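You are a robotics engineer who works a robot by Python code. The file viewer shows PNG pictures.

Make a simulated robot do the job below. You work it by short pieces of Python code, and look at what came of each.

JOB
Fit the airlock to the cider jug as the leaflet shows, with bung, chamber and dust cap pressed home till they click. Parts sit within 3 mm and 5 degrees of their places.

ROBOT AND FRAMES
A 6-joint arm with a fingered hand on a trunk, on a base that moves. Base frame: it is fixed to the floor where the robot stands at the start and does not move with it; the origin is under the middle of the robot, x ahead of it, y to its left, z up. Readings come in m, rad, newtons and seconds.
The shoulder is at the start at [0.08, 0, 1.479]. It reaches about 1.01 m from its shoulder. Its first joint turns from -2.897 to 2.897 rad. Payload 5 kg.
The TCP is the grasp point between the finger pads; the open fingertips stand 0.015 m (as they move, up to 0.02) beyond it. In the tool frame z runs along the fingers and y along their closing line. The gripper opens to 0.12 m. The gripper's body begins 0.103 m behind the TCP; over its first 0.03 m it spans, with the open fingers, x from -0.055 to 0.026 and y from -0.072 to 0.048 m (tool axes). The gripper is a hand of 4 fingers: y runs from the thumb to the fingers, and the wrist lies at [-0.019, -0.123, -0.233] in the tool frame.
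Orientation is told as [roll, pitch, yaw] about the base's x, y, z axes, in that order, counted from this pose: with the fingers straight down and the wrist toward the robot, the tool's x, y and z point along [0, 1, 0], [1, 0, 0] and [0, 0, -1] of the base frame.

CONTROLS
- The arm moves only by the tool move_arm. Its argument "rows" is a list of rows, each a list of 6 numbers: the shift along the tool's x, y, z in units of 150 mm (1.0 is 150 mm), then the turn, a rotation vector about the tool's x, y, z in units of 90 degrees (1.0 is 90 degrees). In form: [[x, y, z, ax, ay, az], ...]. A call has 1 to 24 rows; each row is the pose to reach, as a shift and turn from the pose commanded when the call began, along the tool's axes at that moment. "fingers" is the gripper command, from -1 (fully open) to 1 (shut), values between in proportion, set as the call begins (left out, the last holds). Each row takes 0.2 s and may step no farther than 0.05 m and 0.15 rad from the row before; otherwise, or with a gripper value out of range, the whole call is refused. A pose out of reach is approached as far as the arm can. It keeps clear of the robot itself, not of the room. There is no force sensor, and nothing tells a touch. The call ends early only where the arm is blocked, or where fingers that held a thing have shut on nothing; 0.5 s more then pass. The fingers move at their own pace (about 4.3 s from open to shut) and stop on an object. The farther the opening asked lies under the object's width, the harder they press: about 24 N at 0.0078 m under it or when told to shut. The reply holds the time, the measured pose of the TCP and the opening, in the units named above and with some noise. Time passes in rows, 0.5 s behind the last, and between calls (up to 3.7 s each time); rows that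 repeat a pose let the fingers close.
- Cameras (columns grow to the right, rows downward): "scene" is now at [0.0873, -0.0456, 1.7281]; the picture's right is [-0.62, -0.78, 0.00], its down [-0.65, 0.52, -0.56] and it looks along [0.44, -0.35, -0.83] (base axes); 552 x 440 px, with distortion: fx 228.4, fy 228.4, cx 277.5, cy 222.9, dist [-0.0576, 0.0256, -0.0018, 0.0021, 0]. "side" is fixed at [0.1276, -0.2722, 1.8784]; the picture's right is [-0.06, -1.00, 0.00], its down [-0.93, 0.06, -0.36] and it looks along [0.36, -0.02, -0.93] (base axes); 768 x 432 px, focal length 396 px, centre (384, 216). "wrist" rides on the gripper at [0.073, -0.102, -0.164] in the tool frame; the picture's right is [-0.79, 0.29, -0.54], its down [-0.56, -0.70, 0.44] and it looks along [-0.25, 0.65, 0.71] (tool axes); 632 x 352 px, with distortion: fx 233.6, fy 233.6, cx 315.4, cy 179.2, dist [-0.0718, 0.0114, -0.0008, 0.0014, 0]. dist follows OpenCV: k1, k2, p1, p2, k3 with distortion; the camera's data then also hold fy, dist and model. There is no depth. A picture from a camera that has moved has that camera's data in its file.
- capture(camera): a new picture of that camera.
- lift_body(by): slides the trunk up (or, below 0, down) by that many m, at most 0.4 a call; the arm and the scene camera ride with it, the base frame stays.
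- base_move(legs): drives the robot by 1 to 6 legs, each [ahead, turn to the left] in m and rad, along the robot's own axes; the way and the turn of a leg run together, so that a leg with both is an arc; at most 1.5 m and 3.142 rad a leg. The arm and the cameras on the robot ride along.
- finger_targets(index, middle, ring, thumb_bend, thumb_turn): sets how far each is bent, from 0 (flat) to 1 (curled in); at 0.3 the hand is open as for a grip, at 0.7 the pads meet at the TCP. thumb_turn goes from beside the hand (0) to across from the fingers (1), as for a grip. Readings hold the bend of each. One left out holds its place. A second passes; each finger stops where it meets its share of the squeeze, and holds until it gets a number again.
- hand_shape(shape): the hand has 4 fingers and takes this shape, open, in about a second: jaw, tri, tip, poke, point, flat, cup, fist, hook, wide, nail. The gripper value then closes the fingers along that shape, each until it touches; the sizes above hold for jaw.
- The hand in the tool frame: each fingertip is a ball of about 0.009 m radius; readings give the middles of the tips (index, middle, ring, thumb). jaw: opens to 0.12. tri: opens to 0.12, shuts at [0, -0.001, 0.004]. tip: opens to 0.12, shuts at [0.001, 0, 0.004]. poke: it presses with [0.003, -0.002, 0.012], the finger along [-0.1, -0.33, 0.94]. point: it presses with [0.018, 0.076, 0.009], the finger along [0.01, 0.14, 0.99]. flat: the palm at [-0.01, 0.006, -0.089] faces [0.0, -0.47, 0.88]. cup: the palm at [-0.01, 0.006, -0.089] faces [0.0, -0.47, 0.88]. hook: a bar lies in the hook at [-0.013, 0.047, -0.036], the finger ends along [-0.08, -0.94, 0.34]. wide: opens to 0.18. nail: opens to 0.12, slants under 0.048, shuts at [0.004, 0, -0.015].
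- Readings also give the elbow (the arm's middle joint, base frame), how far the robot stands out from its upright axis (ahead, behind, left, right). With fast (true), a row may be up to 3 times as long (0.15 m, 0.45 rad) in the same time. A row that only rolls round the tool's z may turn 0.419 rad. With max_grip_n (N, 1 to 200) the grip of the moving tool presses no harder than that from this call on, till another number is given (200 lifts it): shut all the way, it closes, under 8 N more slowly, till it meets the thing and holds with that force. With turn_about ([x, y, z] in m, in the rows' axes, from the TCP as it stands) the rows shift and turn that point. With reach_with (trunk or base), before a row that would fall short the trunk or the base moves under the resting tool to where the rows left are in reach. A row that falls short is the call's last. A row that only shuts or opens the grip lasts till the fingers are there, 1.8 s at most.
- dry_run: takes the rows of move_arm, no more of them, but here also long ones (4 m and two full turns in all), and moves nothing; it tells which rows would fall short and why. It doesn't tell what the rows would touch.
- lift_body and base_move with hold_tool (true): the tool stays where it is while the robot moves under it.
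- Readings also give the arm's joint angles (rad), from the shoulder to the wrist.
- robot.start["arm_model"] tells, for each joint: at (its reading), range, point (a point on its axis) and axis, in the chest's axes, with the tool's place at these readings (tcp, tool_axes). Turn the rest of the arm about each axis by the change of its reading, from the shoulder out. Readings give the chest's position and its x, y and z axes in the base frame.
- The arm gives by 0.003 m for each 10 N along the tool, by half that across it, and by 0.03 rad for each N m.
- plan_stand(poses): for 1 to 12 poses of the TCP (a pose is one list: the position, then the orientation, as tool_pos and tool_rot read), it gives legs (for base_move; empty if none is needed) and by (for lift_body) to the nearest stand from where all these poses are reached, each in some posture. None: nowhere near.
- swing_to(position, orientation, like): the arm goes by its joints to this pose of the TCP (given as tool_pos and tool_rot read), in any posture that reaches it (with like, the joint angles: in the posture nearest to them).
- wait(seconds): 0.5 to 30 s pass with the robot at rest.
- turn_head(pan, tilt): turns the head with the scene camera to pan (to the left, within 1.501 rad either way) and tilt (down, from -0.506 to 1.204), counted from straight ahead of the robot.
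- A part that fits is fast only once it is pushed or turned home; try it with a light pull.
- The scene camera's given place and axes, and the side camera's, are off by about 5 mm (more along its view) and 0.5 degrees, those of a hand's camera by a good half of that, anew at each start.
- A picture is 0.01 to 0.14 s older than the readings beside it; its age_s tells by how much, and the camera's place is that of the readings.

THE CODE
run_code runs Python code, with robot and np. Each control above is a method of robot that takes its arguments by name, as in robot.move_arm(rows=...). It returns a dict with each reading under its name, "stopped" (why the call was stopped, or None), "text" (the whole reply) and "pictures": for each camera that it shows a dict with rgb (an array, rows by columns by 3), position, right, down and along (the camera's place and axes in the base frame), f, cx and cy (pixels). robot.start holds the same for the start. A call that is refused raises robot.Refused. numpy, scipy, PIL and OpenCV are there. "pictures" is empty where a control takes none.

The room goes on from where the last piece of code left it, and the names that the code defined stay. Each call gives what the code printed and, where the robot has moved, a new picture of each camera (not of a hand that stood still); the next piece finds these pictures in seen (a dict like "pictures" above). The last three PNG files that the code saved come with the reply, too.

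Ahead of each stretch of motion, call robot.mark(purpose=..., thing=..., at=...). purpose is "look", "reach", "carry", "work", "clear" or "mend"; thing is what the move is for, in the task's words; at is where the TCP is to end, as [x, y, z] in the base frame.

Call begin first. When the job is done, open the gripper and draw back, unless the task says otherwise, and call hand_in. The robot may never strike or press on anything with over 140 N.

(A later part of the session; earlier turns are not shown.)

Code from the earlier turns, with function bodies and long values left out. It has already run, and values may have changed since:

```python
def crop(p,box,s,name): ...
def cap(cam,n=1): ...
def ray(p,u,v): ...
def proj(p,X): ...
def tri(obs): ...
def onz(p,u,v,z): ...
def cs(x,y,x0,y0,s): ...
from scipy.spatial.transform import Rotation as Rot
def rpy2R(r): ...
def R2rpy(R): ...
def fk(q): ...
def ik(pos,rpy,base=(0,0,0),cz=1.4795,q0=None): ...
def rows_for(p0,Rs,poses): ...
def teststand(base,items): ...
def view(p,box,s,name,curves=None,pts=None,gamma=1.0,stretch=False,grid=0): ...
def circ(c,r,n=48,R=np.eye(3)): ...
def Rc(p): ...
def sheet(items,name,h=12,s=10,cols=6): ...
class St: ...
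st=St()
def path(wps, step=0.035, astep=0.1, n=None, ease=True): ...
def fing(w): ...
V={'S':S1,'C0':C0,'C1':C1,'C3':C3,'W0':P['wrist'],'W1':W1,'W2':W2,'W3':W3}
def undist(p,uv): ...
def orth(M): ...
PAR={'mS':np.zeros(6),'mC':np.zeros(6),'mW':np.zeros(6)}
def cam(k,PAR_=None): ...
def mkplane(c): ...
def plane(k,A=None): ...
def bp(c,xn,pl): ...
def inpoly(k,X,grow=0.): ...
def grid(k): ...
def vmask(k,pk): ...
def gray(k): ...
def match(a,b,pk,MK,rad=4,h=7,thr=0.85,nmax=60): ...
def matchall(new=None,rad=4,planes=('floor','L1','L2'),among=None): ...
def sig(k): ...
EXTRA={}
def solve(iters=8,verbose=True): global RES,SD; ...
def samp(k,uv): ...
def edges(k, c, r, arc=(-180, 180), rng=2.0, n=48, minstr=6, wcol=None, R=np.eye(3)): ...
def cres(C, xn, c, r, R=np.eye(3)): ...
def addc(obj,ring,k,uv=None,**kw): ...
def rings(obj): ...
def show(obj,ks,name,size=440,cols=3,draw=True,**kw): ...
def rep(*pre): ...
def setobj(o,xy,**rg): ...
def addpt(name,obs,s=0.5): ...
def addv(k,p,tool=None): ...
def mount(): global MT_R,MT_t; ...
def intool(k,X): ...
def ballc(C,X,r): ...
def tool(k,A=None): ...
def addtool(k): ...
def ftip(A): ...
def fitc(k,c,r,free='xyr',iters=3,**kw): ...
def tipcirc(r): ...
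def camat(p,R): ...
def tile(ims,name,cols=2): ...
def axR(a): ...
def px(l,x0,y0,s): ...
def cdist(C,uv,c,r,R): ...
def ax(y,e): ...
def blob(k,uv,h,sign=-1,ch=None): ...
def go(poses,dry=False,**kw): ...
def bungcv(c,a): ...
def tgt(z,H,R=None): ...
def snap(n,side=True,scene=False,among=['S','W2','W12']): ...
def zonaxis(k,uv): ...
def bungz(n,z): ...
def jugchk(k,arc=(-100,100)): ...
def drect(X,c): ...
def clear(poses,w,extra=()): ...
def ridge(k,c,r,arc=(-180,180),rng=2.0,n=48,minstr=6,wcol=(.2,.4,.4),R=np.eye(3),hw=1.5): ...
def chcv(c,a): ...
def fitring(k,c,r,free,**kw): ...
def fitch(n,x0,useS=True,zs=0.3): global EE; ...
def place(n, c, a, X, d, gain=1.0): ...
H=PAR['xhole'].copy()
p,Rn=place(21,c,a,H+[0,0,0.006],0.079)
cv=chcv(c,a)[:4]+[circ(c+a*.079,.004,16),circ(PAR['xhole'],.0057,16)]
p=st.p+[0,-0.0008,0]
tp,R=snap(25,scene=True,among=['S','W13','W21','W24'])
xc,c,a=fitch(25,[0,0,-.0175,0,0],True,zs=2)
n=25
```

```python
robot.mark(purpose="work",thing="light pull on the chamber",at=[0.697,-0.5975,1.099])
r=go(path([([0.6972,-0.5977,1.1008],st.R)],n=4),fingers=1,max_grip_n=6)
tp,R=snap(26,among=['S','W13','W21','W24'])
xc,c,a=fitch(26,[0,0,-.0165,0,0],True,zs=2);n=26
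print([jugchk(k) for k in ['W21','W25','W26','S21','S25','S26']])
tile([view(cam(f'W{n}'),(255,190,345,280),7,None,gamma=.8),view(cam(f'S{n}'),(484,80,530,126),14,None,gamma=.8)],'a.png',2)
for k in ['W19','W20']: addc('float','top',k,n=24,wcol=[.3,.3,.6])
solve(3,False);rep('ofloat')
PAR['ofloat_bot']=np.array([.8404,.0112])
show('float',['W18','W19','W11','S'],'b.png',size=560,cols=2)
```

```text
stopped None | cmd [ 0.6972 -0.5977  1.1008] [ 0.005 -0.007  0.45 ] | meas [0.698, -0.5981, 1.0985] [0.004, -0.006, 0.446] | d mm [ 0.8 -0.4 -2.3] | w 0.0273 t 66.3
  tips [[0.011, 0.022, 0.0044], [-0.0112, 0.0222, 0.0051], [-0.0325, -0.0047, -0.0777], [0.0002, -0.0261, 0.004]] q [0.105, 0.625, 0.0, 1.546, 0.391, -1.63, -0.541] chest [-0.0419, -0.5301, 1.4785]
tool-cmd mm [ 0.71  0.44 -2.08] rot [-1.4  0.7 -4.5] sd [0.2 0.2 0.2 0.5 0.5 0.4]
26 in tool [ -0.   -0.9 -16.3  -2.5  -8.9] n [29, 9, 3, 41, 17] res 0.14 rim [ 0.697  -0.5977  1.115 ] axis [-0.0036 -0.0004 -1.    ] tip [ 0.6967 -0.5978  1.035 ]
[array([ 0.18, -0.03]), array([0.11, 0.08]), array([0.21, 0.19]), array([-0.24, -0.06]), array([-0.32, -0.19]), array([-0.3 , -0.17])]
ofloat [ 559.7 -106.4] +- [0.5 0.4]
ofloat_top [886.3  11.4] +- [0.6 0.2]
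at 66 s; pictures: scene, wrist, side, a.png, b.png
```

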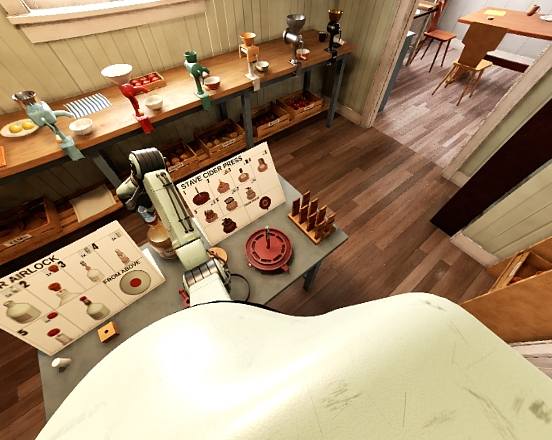

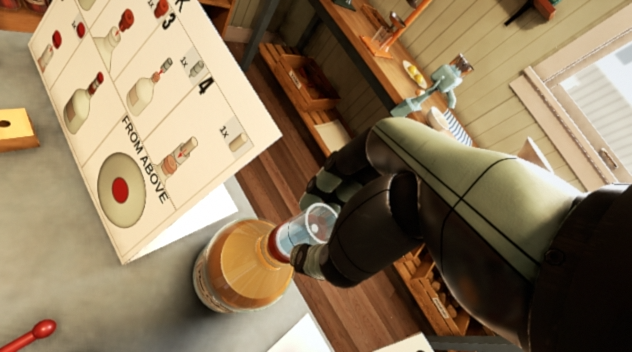

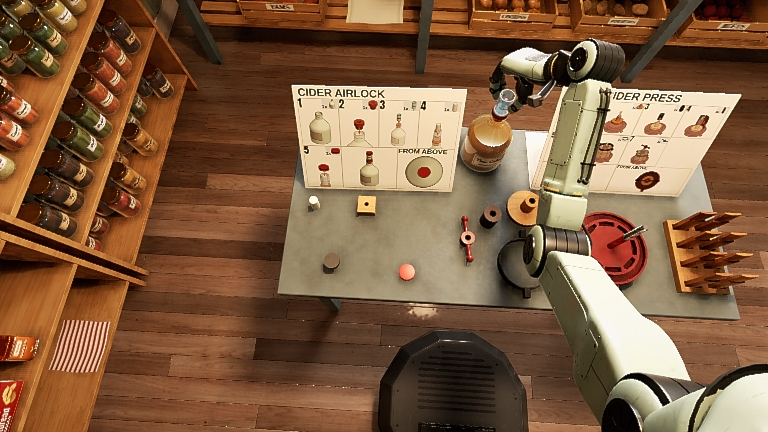

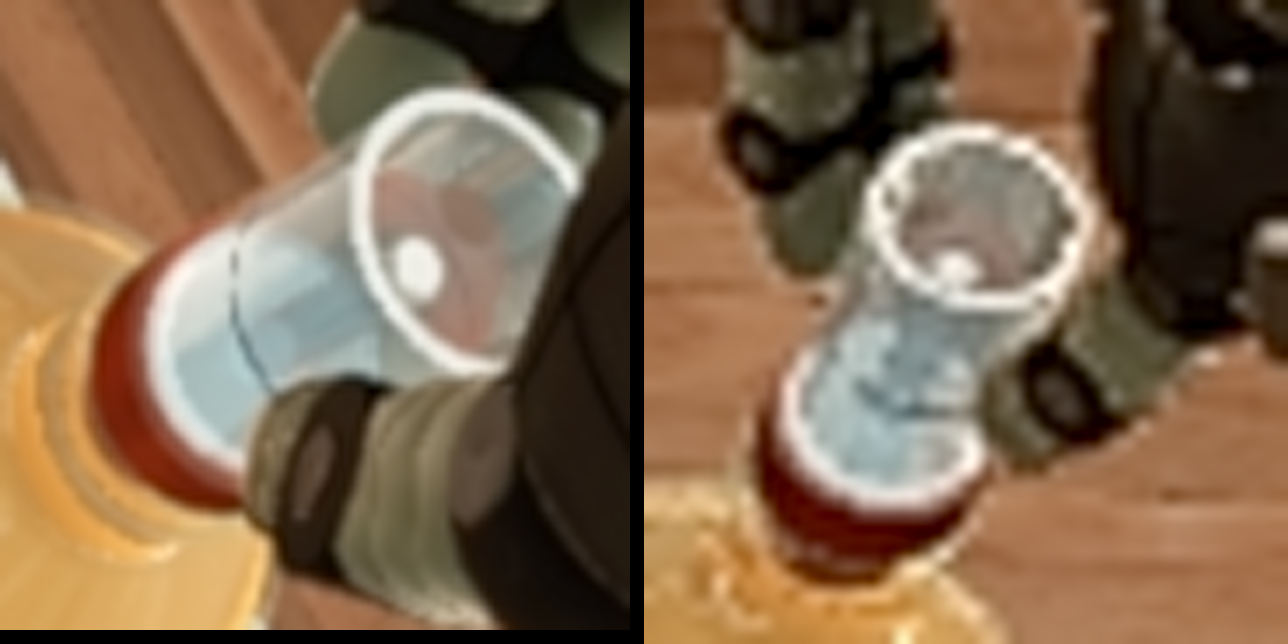

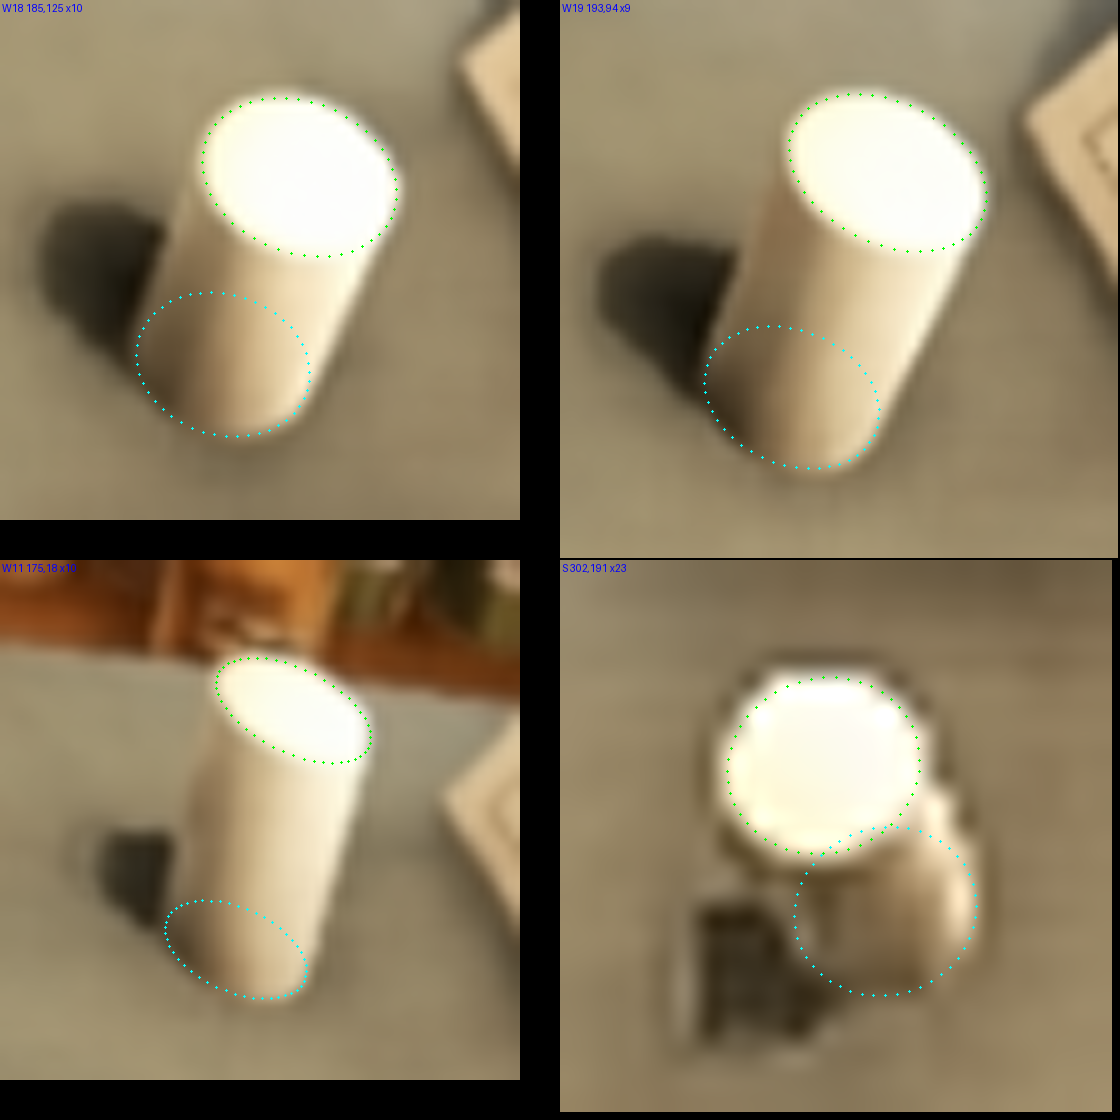

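```python
robot.mark(purpose="clear",thing="airlock chamber",at=[0.697,-0.5977,1.145])
r=go([(st.p,st.R)],fingers=fing(0.042))
pp=path([([0.697,-0.5977,1.137],st.R),([0.66,-0.582,1.155],.45),([0.575,-0.42,1.10],.45),([0.556,-0.16,0.985],.45),([0.5592,-0.1066,0.925],.45)],step=0.035)
print(len(pp),clear(pp,0.042),go(pp,dry=True),[p.round(3) for p,_ in pp[:4]])
if clear(pp,0.042)[0]>0.015:
    robot.mark(purpose="reach",thing="white float",at=[0.5597,-0.1064,0.886])
    r=go(pp)
    tp,R=snap(27,among=['S','W18','W19','W20','W7'])
    show('float',['W27'],'a.png',size=700)
    print(intool('W27',[*PAR['ofloat'],PAR['ofloat_top'][0]]))
```

```text
stopped None | cmd [ 0.6972 -0.5977  1.1008] [ 0.005 -0.007  0.45 ] | meas [0.6974, -0.5983, 1.1012] [0.004, -0.006, 0.446] | d mm [ 0.2 -0.6  0.4] | w 0.0415 t 68.0
  tips [[0.0109, 0.0304, 0.0056], [-0.011, 0.0306, 0.0046], [-0.0333, -0.0077, -0.0662], [0.0001, -0.0307, 0.0043]] q [0.105, 0.627, 0.0, 1.546, 0.393, -1.632, -0.541] chest [-0.0424, -0.5301, 1.4786]
20 (np.float64(0.039), 19) every row is in reach
fingertips at the last pose, as now bent (base frame): [[0.581, -0.084, 0.92], [0.592, -0.103, 0.92], [0.566, -0.14, 0.991], [0.531, -0.12, 0.921]] [array([ 0.697, -0.598,  1.122]), array([ 0.696, -0.597,  1.14 ]), array([ 0.672, -0.588,  1.153]), array([ 0.65 , -0.573,  1.154])]
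stopped None | cmd [ 0.5592 -0.1066  0.925 ] [0.   0.   0.45] | meas [0.5591, -0.1074, 0.9249] [0.001, -0.003, 0.45] | d mm [-0.1 -0.8 -0.1] | w 0.041 t 72.6
  tips [[0.0109, 0.0304, 0.0056], [-0.0109, 0.0304, 0.0041], [-0.0333, -0.0077, -0.0662], [0.0001, -0.0307, 0.0043]] q [-0.836, 0.454, 0.0, 1.314, -0.171, -1.141, 0.281] chest [-0.0434, -0.5304, 1.4785]
tool-cmd mm [ 0.03 -0.2   0.69] rot [ 1.1 -0.9  0.9] sd [0.3 0.3 0.3 0.5 0.4 0.5]
[0.00007148 0.00057287 0.03934061]
at 73 s; pictures: scene, wrist, side, a.png
```

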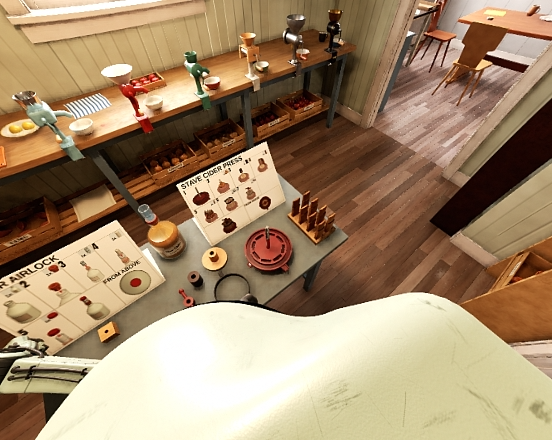

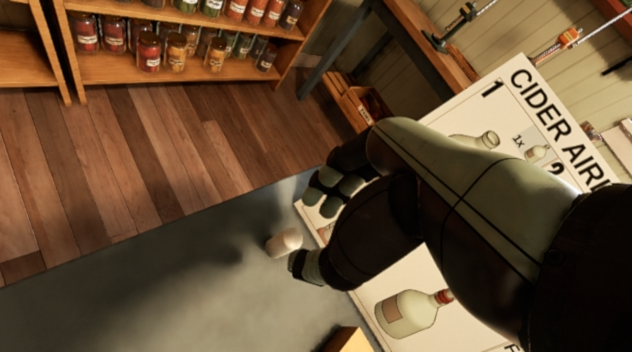

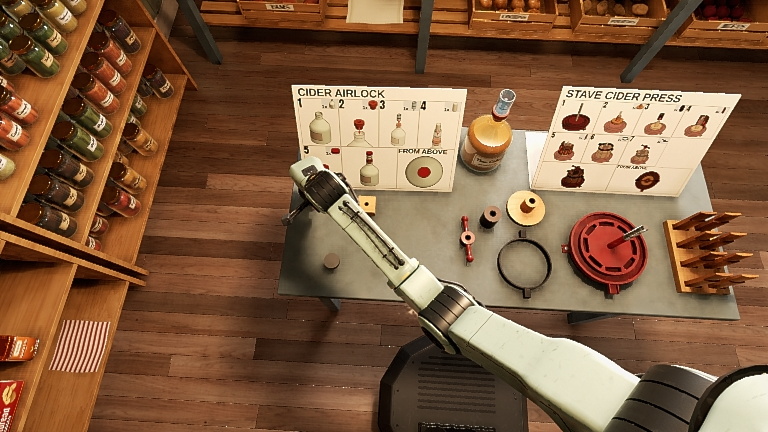

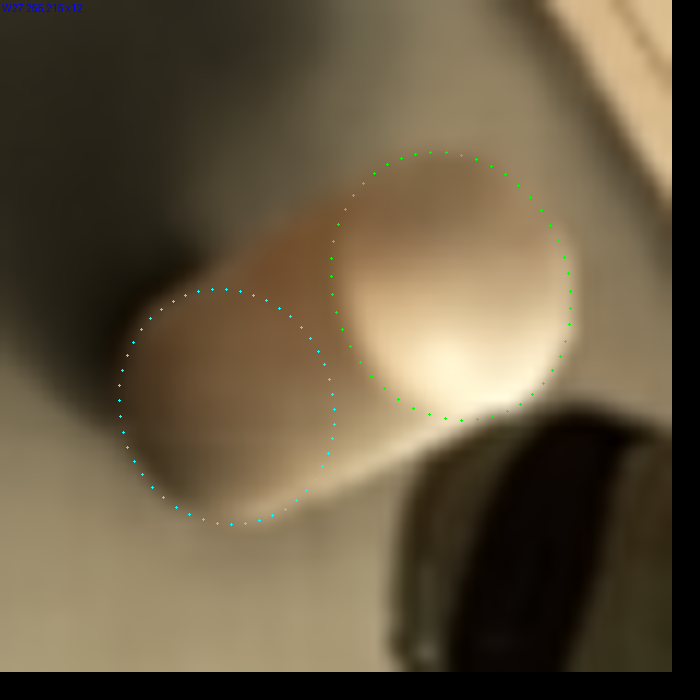

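```python
pg=np.array([*PAR['ofloat'],0.8845])-st.R@[0,0.0015,0]-[0,-0.0003,0]
r=go(path([(pg,.45)],step=0.014),fingers=fing(0.033))
r=go([(st.p,st.R)],fingers=1,max_grip_n=4);print(tipcirc(r),r['bend'])
tp,R=snap(28,side=False,among=['S','W18','W19','W27'])
c=np.array([*PAR['ofloat'],PAR['ofloat_top'][0]]);print(intool('W28',c))
def flcv(c,a): return [circ(c,.0114,36,R=axR(a)),circ(c+a*.046,.0114,36,R=axR(a))]
tile([view(cam('W28'),(272,195,342,265),10,None,curves=cv,gamma=.6) for cv in (None,flcv(c,np.array([0,0,-1.])))],'a.png')
```

```text
stopped None | cmd [ 0.5584 -0.1068  0.8845] [0.   0.   0.45] | meas [0.56, -0.1071, 0.8843] [0.001, -0.003, 0.451] | d mm [ 1.6 -0.3 -0.2] | w 0.0338 t 73.9
  tips [[0.0109, 0.0249, 0.0041], [-0.0109, 0.0249, 0.0046], [-0.0326, -0.0078, -0.0651], [-0.0002, -0.0272, 0.0022]] q [-0.836, 0.452, 0.0, 1.197, -0.183, -1.025, 0.305] chest [-0.0431, -0.5301, 1.4785]
stopped None | cmd [ 0.5584 -0.1068  0.8845] [0.   0.   0.45] | meas [0.5598, -0.1072, 0.8843] [0.001, -0.003, 0.45] | d mm [ 1.4 -0.4 -0.2] | w 0.0181 t 75.4
  tips [[0.0109, 0.017, 0.0047], [-0.0113, 0.0169, 0.0036], [-0.0326, -0.0075, -0.07], [0.0, -0.0184, 0.0032]] q [-0.836, 0.452, 0.0, 1.197, -0.183, -1.025, 0.305] chest [-0.0432, -0.5301, 1.4785]
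[-0.1  1.  19.4] [0.65, 0.65, 0.98, 0.64, 1.0]
tool-cmd mm [1.02 0.35 0.5 ] rot [ 1.5 -1.6  0.2] sd [0.3 0.2 0.2 0.5 0.4 0.4]
[-0.00008945  0.0003596  -0.00142074]
at 75 s; pictures: scene, wrist, side, a.png
```

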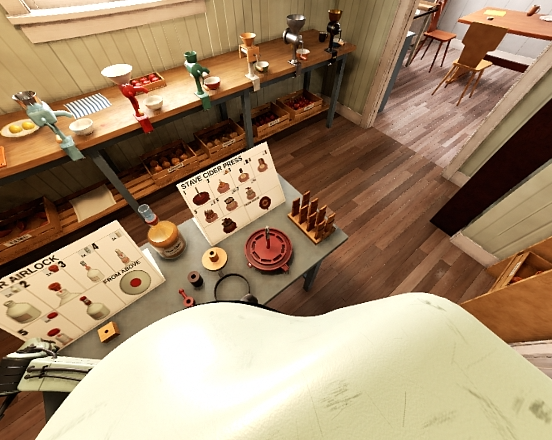

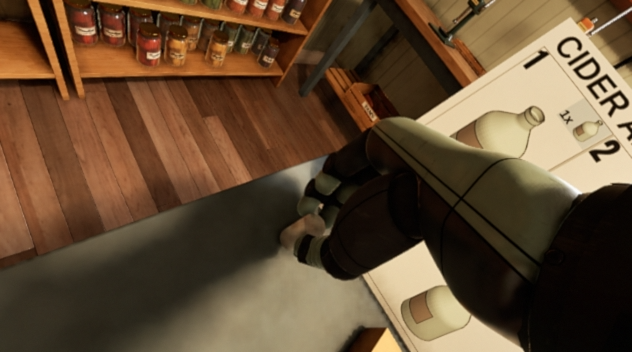

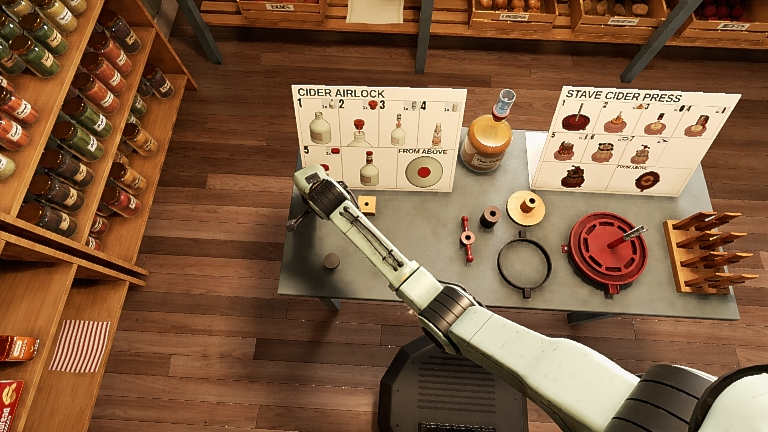

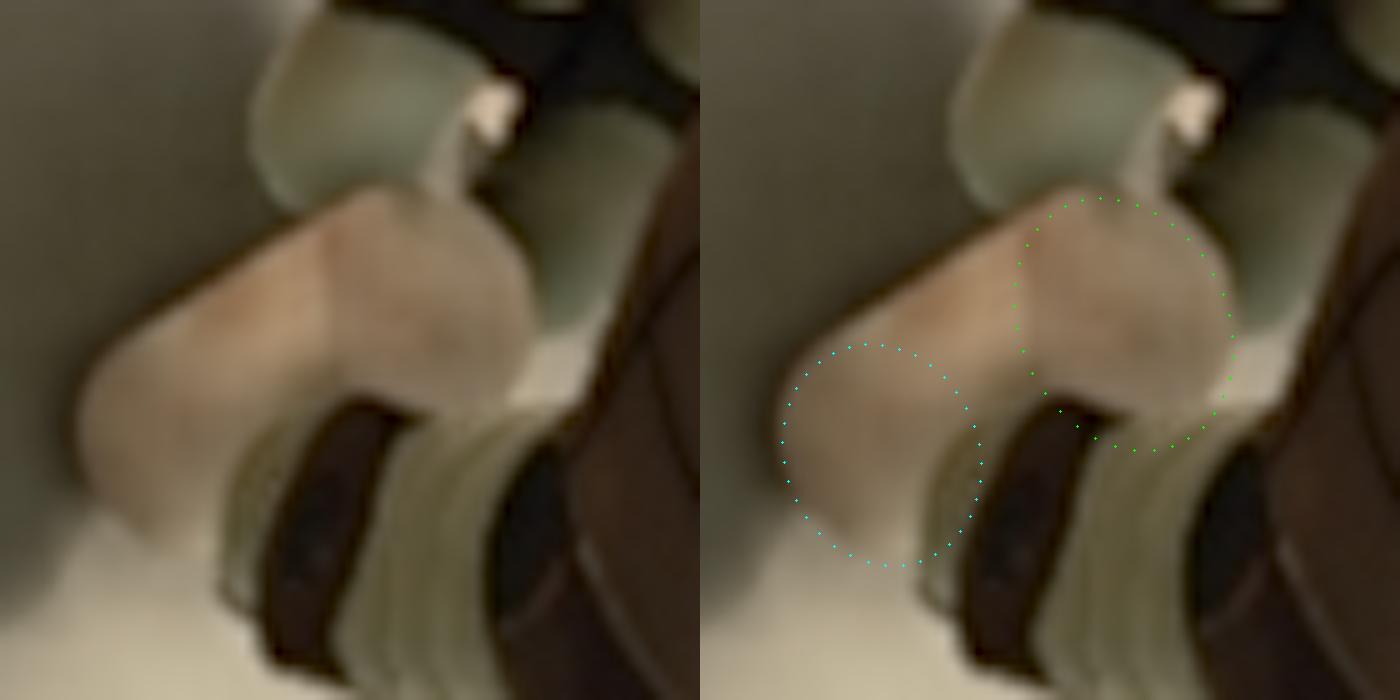

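```python
robot.mark(purpose="carry",thing="white float into the chamber",at=[0.696,-0.598,1.129])
r=go(path([(st.p+[0,0,0.02],.45)],n=4));print(tipcirc(r))
addv('W29',cap('wrist',6));addtool('W29')
ims=[view(cam('W29'),(272,195,342,265),9,None,gamma=.6)]
if not r['stopped'] and abs(tipcirc(r)[2]-19.4)<0.6:
    pp=path([([0.556,-0.15,0.985],.45),([0.565,-0.40,1.125],.45),([0.635,-0.555,1.185],.45),([0.696,-0.5982,1.183],.45)],step=0.032)
    print(len(pp),clear(pp,0.02,[(0,0,.04,.013)]),go(pp,dry=True))
    r=go(pp);print(tipcirc(r))
    tp,R=snap(30,scene=True,among=['S','W2','W12','W21'])
    cv=flcv(tp+R@[0,.001,-.0014],R[:,2])+[circ([*PAR['ojug'],1.1147],.0168)]
    ims+=[view(cam('W30'),(255,195,335,275),8,None,gamma=.8,curves=cv),view(cam('S30'),(490,65,535,110),14,None,gamma=.8,curves=cv),view(cam('C30'),(122,188,162,228),15,None,curves=cv)]
tile(ims,'a.png')
```

```text
stopped None | cmd [ 0.5584 -0.1068  0.9045] [0.   0.   0.45] | meas [0.5582, -0.1068, 0.906] [0.003, -0.005, 0.45] | d mm [-0.2 -0.   1.5] | w 0.0168 t 76.6
  tips [[0.0126, 0.0165, 0.0056], [-0.0111, 0.0166, 0.0046], [-0.0328, -0.0062, -0.0741], [0.0, -0.0184, 0.0032]] q [-0.836, 0.45, 0.0, 1.26, -0.176, -1.084, 0.293] chest [-0.0432, -0.5302, 1.4785]
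[ 0.7  1.1 19.5]
21 (np.float64(0.04), 0) every row is in reach
fingertips at the last pose, as now bent (base frame): [[0.706, -0.58, 1.178], [0.716, -0.601, 1.178], [0.705, -0.631, 1.257], [0.68, -0.606, 1.18]]
stopped None | cmd [ 0.696  -0.5982  1.183 ] [0.   0.   0.45] | meas [0.6958, -0.5981, 1.1827] [0.002, 0.0, 0.453] | d mm [-0.2  0.1 -0.3] | w 0.0177 t 81.2
  tips [[0.0111, 0.0172, 0.0043], [-0.0114, 0.0168, 0.0038], [-0.0328, -0.0062, -0.0741], [0.0011, -0.018, 0.0034]] q [0.105, 0.742, 0.0, 1.609, 0.403, -1.805, -0.475] chest [-0.0429, -0.5307, 1.4785]
[ 0.1  1.3 19.3]
tool-cmd mm [-0.37  0.28  0.08] rot [3.3 4.  1.8] sd [0.2 0.2 0.3 0.6 0.5 0.5]
at 81 s; pictures: scene, wrist, side, a.png
```

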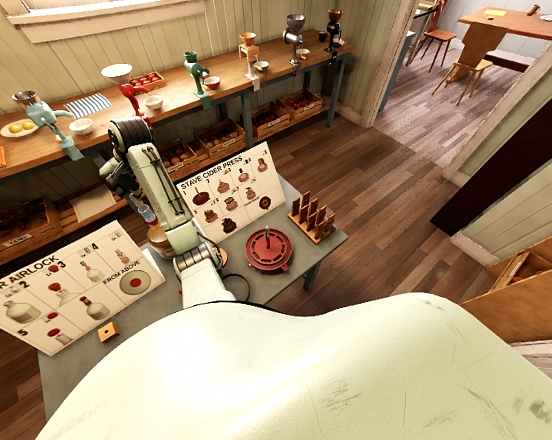

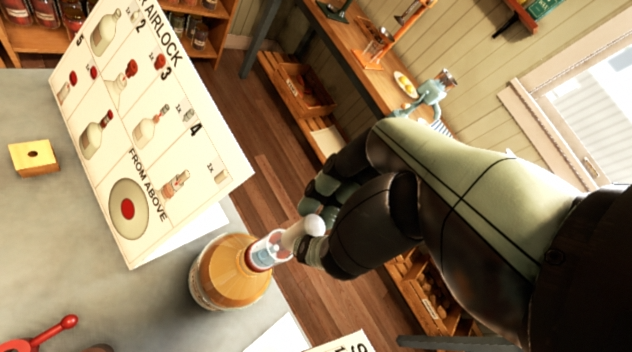

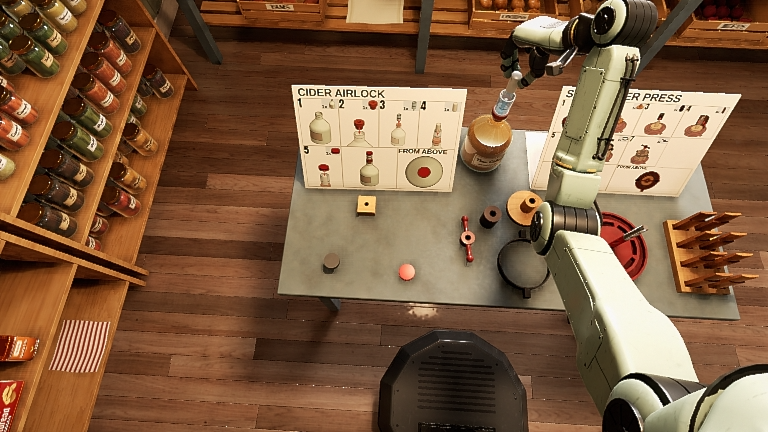

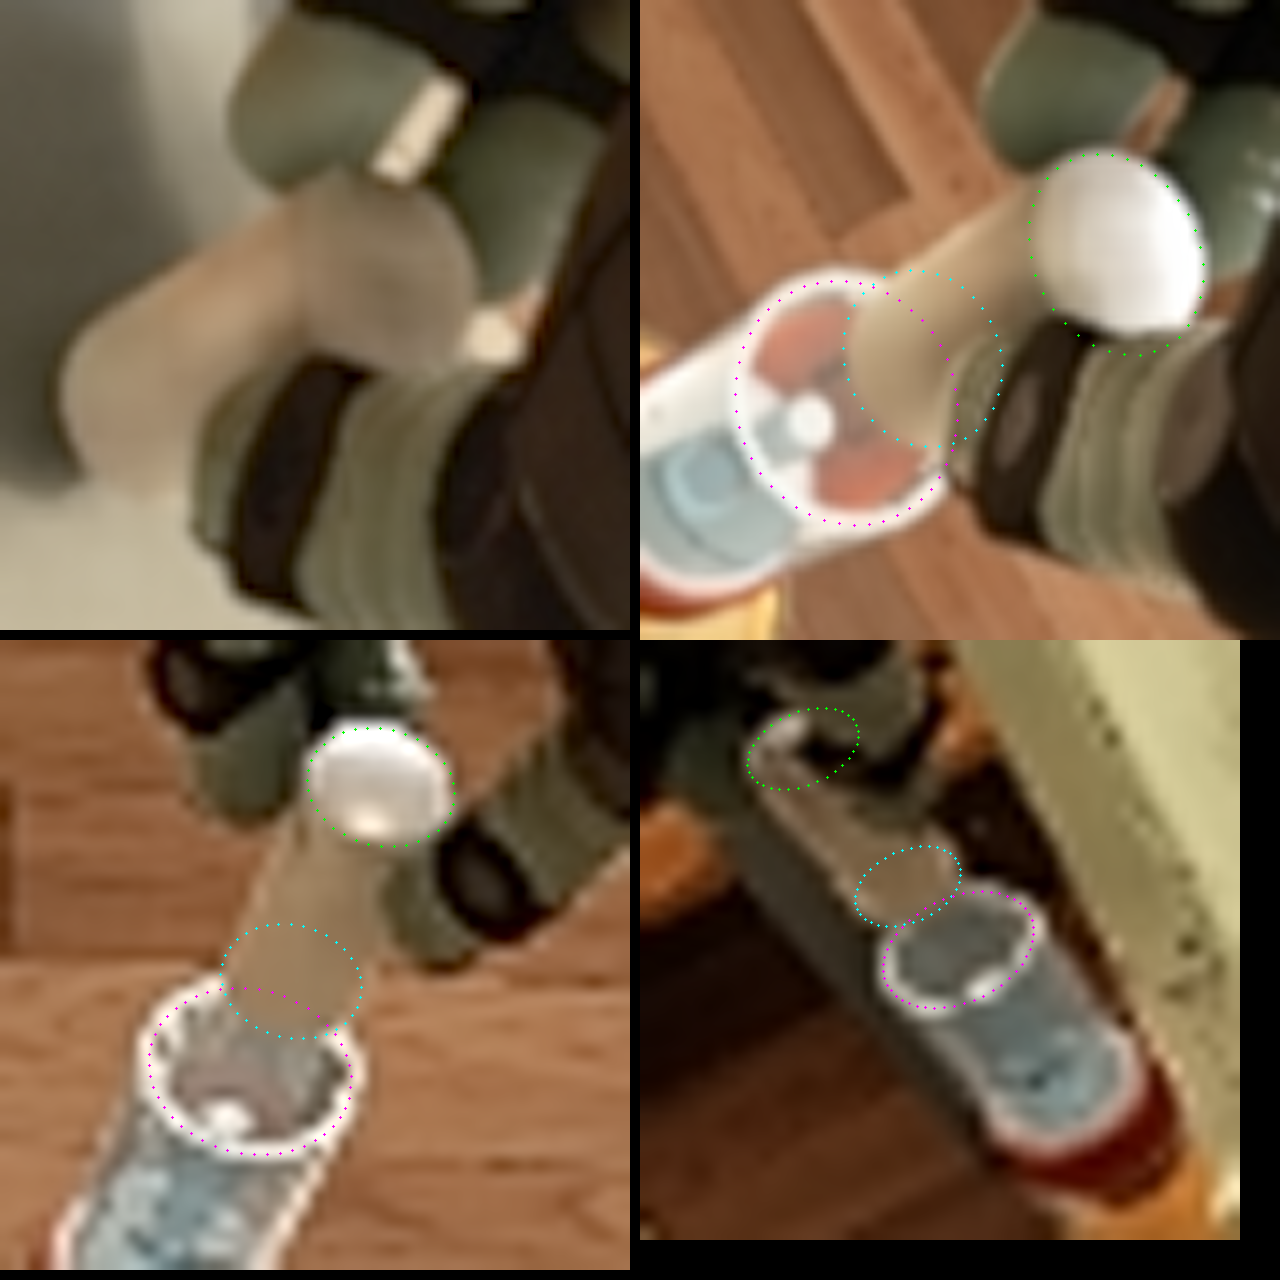

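```python
c=tp+R@[0,.001,-.0014];a=R[:,2];print(c,a,c+a*.046)
print(fitring('W30',[*PAR['ojug'],1.1147],.0168,'xy',arc=(-130,110),hw=2),fitring('S27',[*PAR['ojug'],1.1147],.0168,'xy',arc=[(-180,-25),(25,180)]),PAR['ojug'])
p,Rn=place(30,c,a,[*PAR['ojug'],1.1314-.03],0.03,gain=0.5);print(p,R2rpy(Rn))
r=go(path([(p+[0,0,.04],Rn),(p,Rn)],step=0.008))
tp,R=snap(31,among=['S','W13','W21','W22'])
c=tp+R@[0,.001,-.0014];a=R[:,2];print(c,a,c+a*.046)
cv=flcv(c,a)+[circ([*PAR['ojug'],1.1147],.0168)]
tile([view(cam('W31'),(255,195,335,275),8,None,gamma=.8,curves=cv),view(cam('S31'),(485,77,530,122),14,None,gamma=.8,curves=cv)],'a.png')
```

```text
[ 0.69653642 -0.5974834   1.18447595] [-0.00399602  0.00326495 -0.99998669] [ 0.6963526  -0.59733321  1.13847657]
(array([ 0.6975, -0.5978,  1.1147,  0.0168]), 31) (array([ 0.6977, -0.598 ,  1.1147,  0.0168]), 42) [ 0.69695393 -0.59770588]
[ 0.6964804  -0.59847387  1.12992405] [-0.00233902 -0.00108903  0.45000127]
stopped None | cmd [ 0.6965 -0.5985  1.1299] [-0.002 -0.001  0.45 ] | meas [0.6966, -0.5993, 1.1292] [0.001, -0.003, 0.45] | d mm [ 0.1 -0.8 -0.7] | w 0.0174 t 83.3
  tips [[0.0111, 0.0172, 0.0043], [-0.0114, 0.0168, 0.0038], [-0.0328, -0.0062, -0.0741], [-0.0005, -0.0182, 0.0036]] q [0.105, 0.665, 0.0, 1.573, 0.393, -1.695, -0.52] chest [-0.0432, -0.5304, 1.4785]
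tool-cmd mm [ 0.52  0.25 -0.37] rot [ 3.5 -0.5  0.5] sd [0.2 0.2 0.2 0.5 0.5 0.4]
[ 0.69790198 -0.59778816  1.1309554 ] [ 0.00251655  0.00186732 -0.99999509] [ 0.69801775 -0.59770226  1.08495563]
at 83 s; pictures: scene, wrist, side, a.png
```

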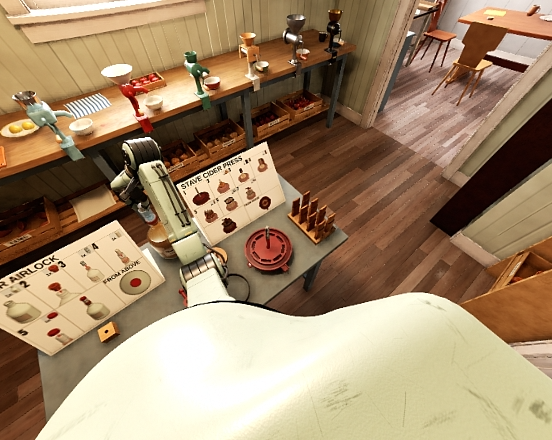

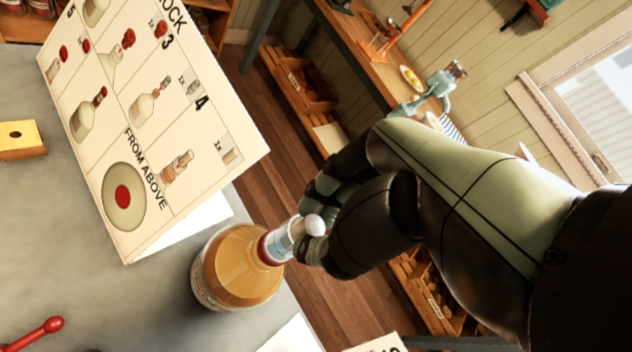

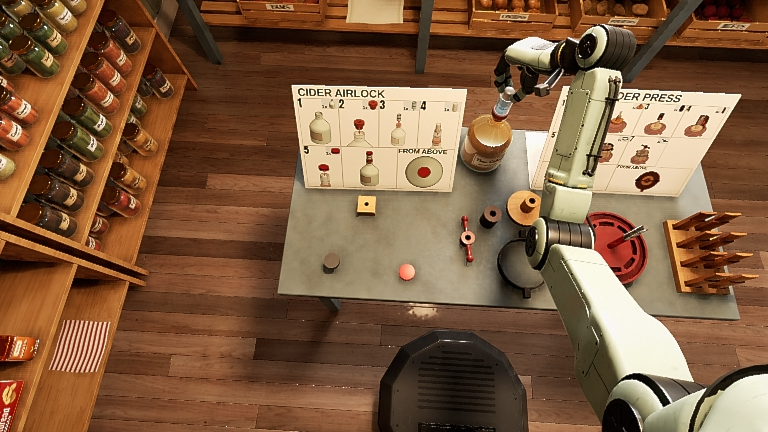

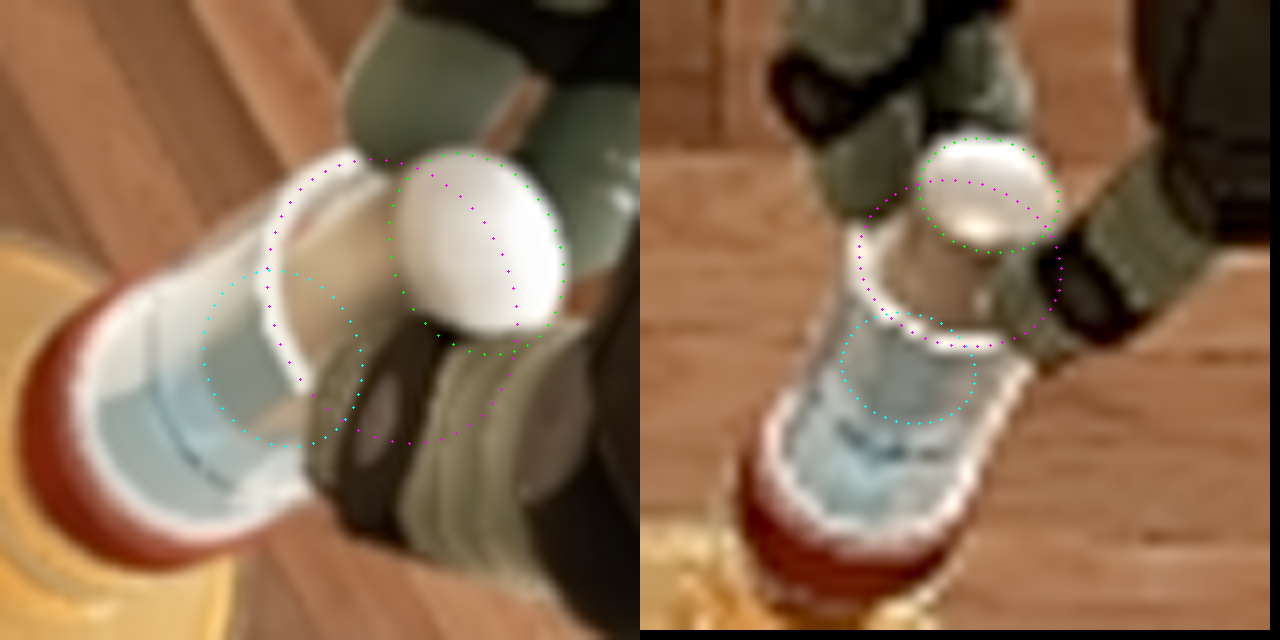

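```python
robot.mark(purpose="clear",thing="white float",at=[float(x) for x in st.p])
r=go([(st.p,st.R)],fingers=fing(0.04))
tp,R=snap(32,scene=True,among=['S','W13','W21','W22'])
cv=flcv(np.array([*PAR['ojug'],1.1075]),np.array([0,0,-1.]))+[circ([*PAR['ojug'],1.1147],.0168)]
tile([view(cam('W32'),(255,200,330,275),8,None,gamma=1.2,curves=c_) for c_ in (None,cv)]+[view(cam('S32'),(485,80,525,120),15,None,gamma=1.2,curves=c_) for c_ in (None,cv)],'a.png')
```

```text
stopped None | cmd [ 0.6965 -0.5985  1.1299] [-0.002 -0.001  0.45 ] | meas [0.6964, -0.5992, 1.129] [0.001, -0.001, 0.45] | d mm [-0.1 -0.7 -0.9] | w 0.04 t 84.8
  tips [[0.0112, 0.0283, 0.0047], [-0.0113, 0.0289, 0.005], [-0.0338, -0.0073, -0.0663], [-0.0003, -0.0303, 0.0033]] q [0.105, 0.665, 0.0, 1.573, 0.393, -1.695, -0.52] chest [-0.0432, -0.5304, 1.4785]
tool-cmd mm [ 0.41  0.29 -0.73] rot [ 3.2 -0.2  0.5] sd [0.2 0.2 0.2 0.5 0.5 0.4]
at 85 s; pictures: scene, wrist, side, a.png
```

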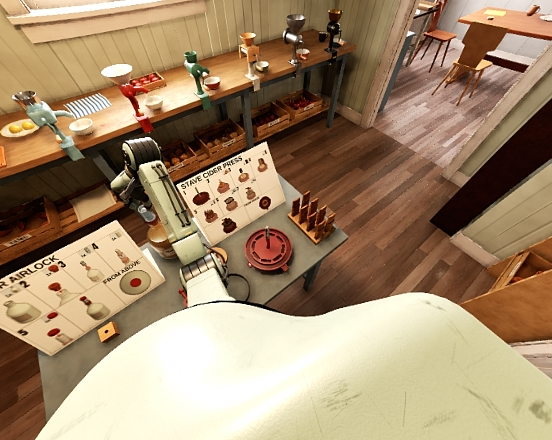

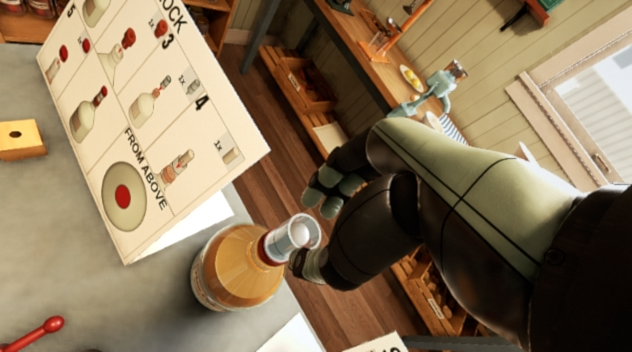

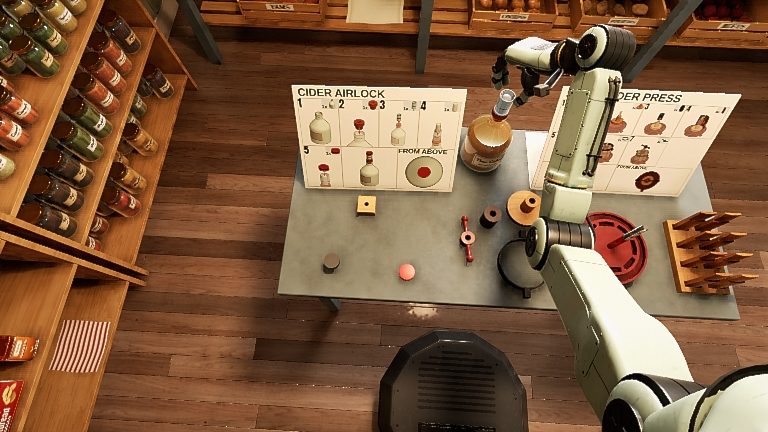

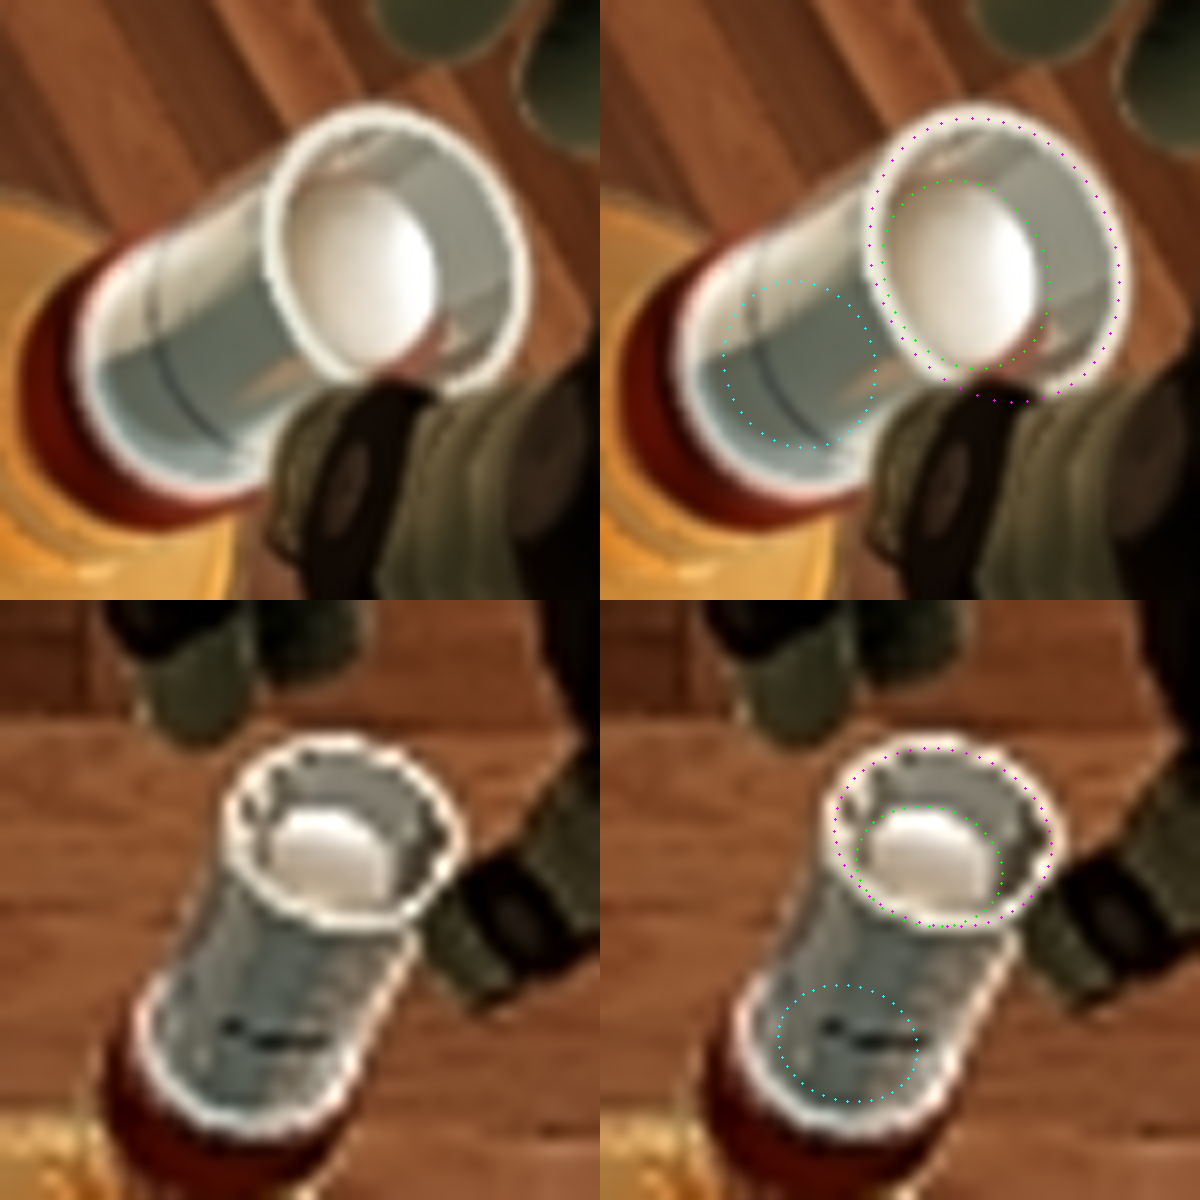

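```python
J=PAR['ojug']
setobj('seat',J,rim=[1.1147,.0168],line=[1.085,.0181])
setobj('fl2',J+[-.0015,0],top=[1.107,.0114])
for it in range(3):
    for k,arc,hw in [('W32',[(-180,40),(110,180)],2.2),('W30',(-130,110),2),('S32',[(-180,-45),(45,180)],1.5),('S27',[(-180,-25),(25,180)],1.5),('C32',[(-180,-45),(45,180)],1.5),('C30',[(-130,-25),(25,130)],1.5)]:
        addc('seat','rim',k,uv=ridge(k,[*PAR['oseat'],PAR['oseat_rim'][0]],.0168,arc=arc,hw=hw))
    addc('fl2','top','W32',arc=[(-180,-120),(60,180)],wcol=[.3,.3,.6]);addc('fl2','top','S32',arc=[(-180,-120),(80,180)],wcol=[.3,.3,.6],n=24,rng=1.2)
    EXTRA['fl2r']=(['ofl2_top','oseat','ojug'],lambda A:np.r_[(A['ofl2_top'][1]-.0114)*1000,(A['oseat']-A['ojug'])*1000],1,.2)
    solve(3,False)
rep('oseat','ofl2','ojug')
for z in (1.105,1.106,1.107,1.108):
    c,rr,n,e=fitc('W32',[*J,z],.0115,free='xy',arc=[(-180,-120),(60,180)],wcol=[.3,.3,.6],rng=2.5);print(z,((c[:2]-PAR['oseat'])*1000).round(1),n,e)
cv=flcv(np.array([*PAR['ofl2'],PAR['ofl2_top'][0]]),np.array([0,0,-1.]))
tile([view(cam('W32'),(262,210,324,268),11,None,gamma=1.0,curves=c_,stretch=True) for c_ in (None,cv)],'b.png')
```

```text
ojug [ 697.  -597.7] +- [0.5 0.3]
ojug_cider [966.8  48.3] +- [1.  0.4]
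ojug_base [842.  60.] +- [1000. 1000.]
oseat [ 697.  -597.7] +- [0.5 0.3]
oseat_rim [1115.3   16.8] +- [0.8 0.3]
oseat_line [1085.    18.1] +- [1000. 1000.]
ofl2 [ 695.6 -596.4] +- [2.5 0.7]
ofl2_top [1107.5   11.4] +- [3.5 0.2]
1.105 [0.2 0.9] 24 0.11855745309621513
1.106 [-0.6  1.1] 24 0.12358254013725656
1.107 [-1.3  1.2] 24 0.12478336073235406
1.108 [-2.   1.4] 24 0.146609764536015
at 85 s; pictures: b.png
```

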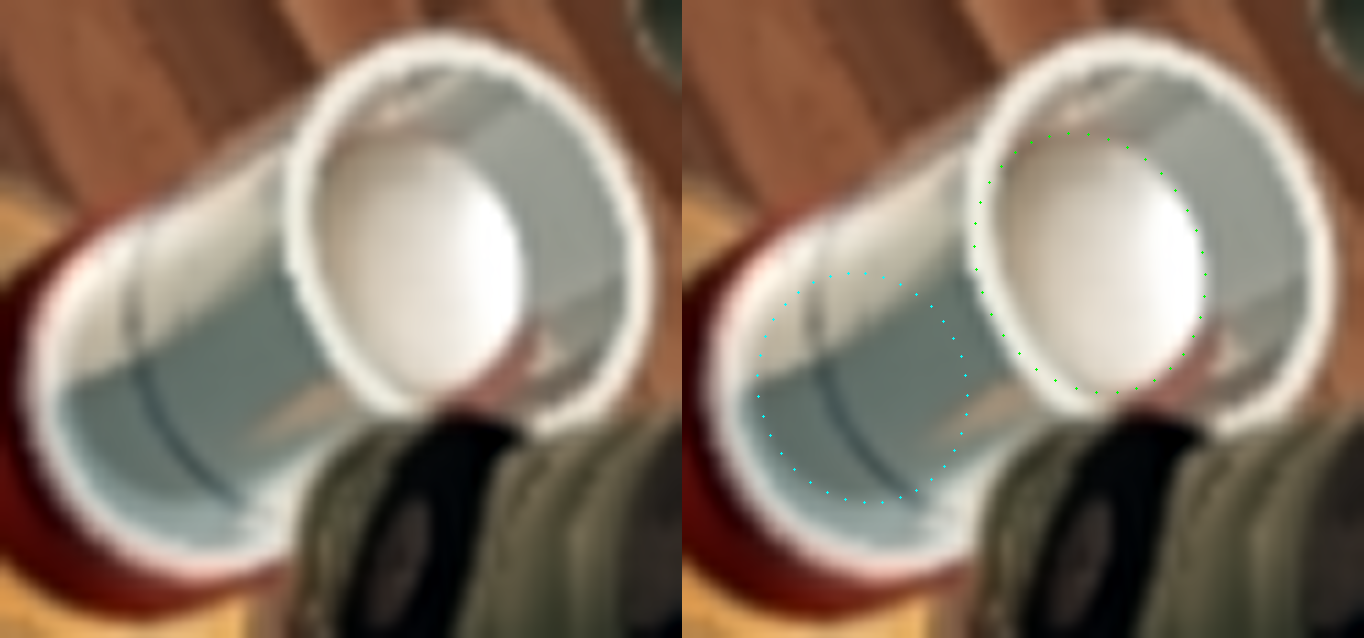

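```python
Rcap=rpy2R([0,0,.45])@Rot.from_rotvec([-0.016,0,0]).as_matrix()
print('tip heights',[(Rcap@np.array(t))[2].round(4) for t in ([.011,.025,.0047],[0,-.028,.0038])],PAR['ocap'],PAR['ocap_top'],PAR['ocap_low'])
pp=path([([0.688,-0.596,1.145],.45),([0.62,-0.575,1.14],.45),([0.40,-0.39,0.975],Rcap),([*PAR['ocap'],0.885],Rcap)],step=0.035)
print(len(pp),clear(pp,0.056),go(pp,dry=True),[p.round(3) for p,_ in pp[:4]])
robot.mark(purpose="reach",thing="dust cap",at=[0.353,-0.3468,0.854])
r=go(pp,fingers=fing(0.05))
tp,R=snap(33,scene=True,among=['S','W3','W4','W5','W7'])
addc('cap','top','W33');addc('solid','top','W33');solve(3,False)
tp,R=tool('W33');print((tp-st.p)*1000,intool('W33',[*PAR['ocap'],PAR['ocap_top'][0]]));rep('ocap')
show('cap',['W33'],'a.png',size=700,gamma=.7)
cv=[circ([*PAR['ocap'],PAR[f'ocap_{g}'][0]],.0205) for g in ('top','low')]
tile([view(cam('W9'),(238,268,298,332),10,None,gamma=.6,curves=cv),view(cam('W10'),(222,262,282,326),10,None,gamma=.6,curves=cv)],'b.png')
```

```text
tip heights [np.float64(-0.0043), np.float64(-0.0042)] [ 0.35299827 -0.34667547] [0.85347535 0.02083078] [0.8402696  0.02083487]
17 (np.float64(0.055), 0) would fall short: row 15, 16, 17 (row 15: the arm would meet the robot's body; short by 0.013 m and 0.0 rad; the last pose is in reach with the trunk moved by -0.1 m; with reach_with the robot looks for a place from which the rows are in reach)
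fingertips at the last pose, as now bent (base frame): [[0.374, -0.324, 0.88], [0.384, -0.344, 0.881], [0.359, -0.381, 0.951], [0.326, -0.36, 0.881]] [array([ 0.688, -0.596,  1.145]), array([ 0.668, -0.591,  1.144]), array([ 0.639, -0.582,  1.142]), array([ 0.611, -0.571,  1.139])]
stopped None | cmd [ 0.353  -0.3467  0.885 ] [ 0.    -0.016  0.45 ] | meas [0.3744, -0.3674, 0.9312] [-0.001, -0.014, 0.449] | d mm [ 21.4 -20.7  46.2] | w 0.0499 t 88.3
  tips [[0.0107, 0.0341, 0.0046], [-0.0114, 0.0343, 0.0036], [-0.0338, -0.0073, -0.0663], [0.0002, -0.0357, 0.0029]] q [-0.538, -0.286, 0.0, 2.224, 0.021, -1.279, -0.035] chest [-0.0432, -0.5304, 1.4785]
tool-cmd mm [ 21.5  -19.88  46.87] rot [-2.9  0.7 -1.7] sd [0.2 0.2 0.2 0.4 0.3 0.3]
[ 21.56524683 -19.87677658  46.87712575] [ 0.02742185 -0.01194491  0.07820234]
ocap [ 353.  -346.7] +- [0.4 0.3]
ocap_top [853.5  20.9] +- [0.4 0.3]
ocap_low [840.3  20.9] +- [0.5 0.4]
at 88 s; pictures: scene, wrist, side, a.png, b.png
```

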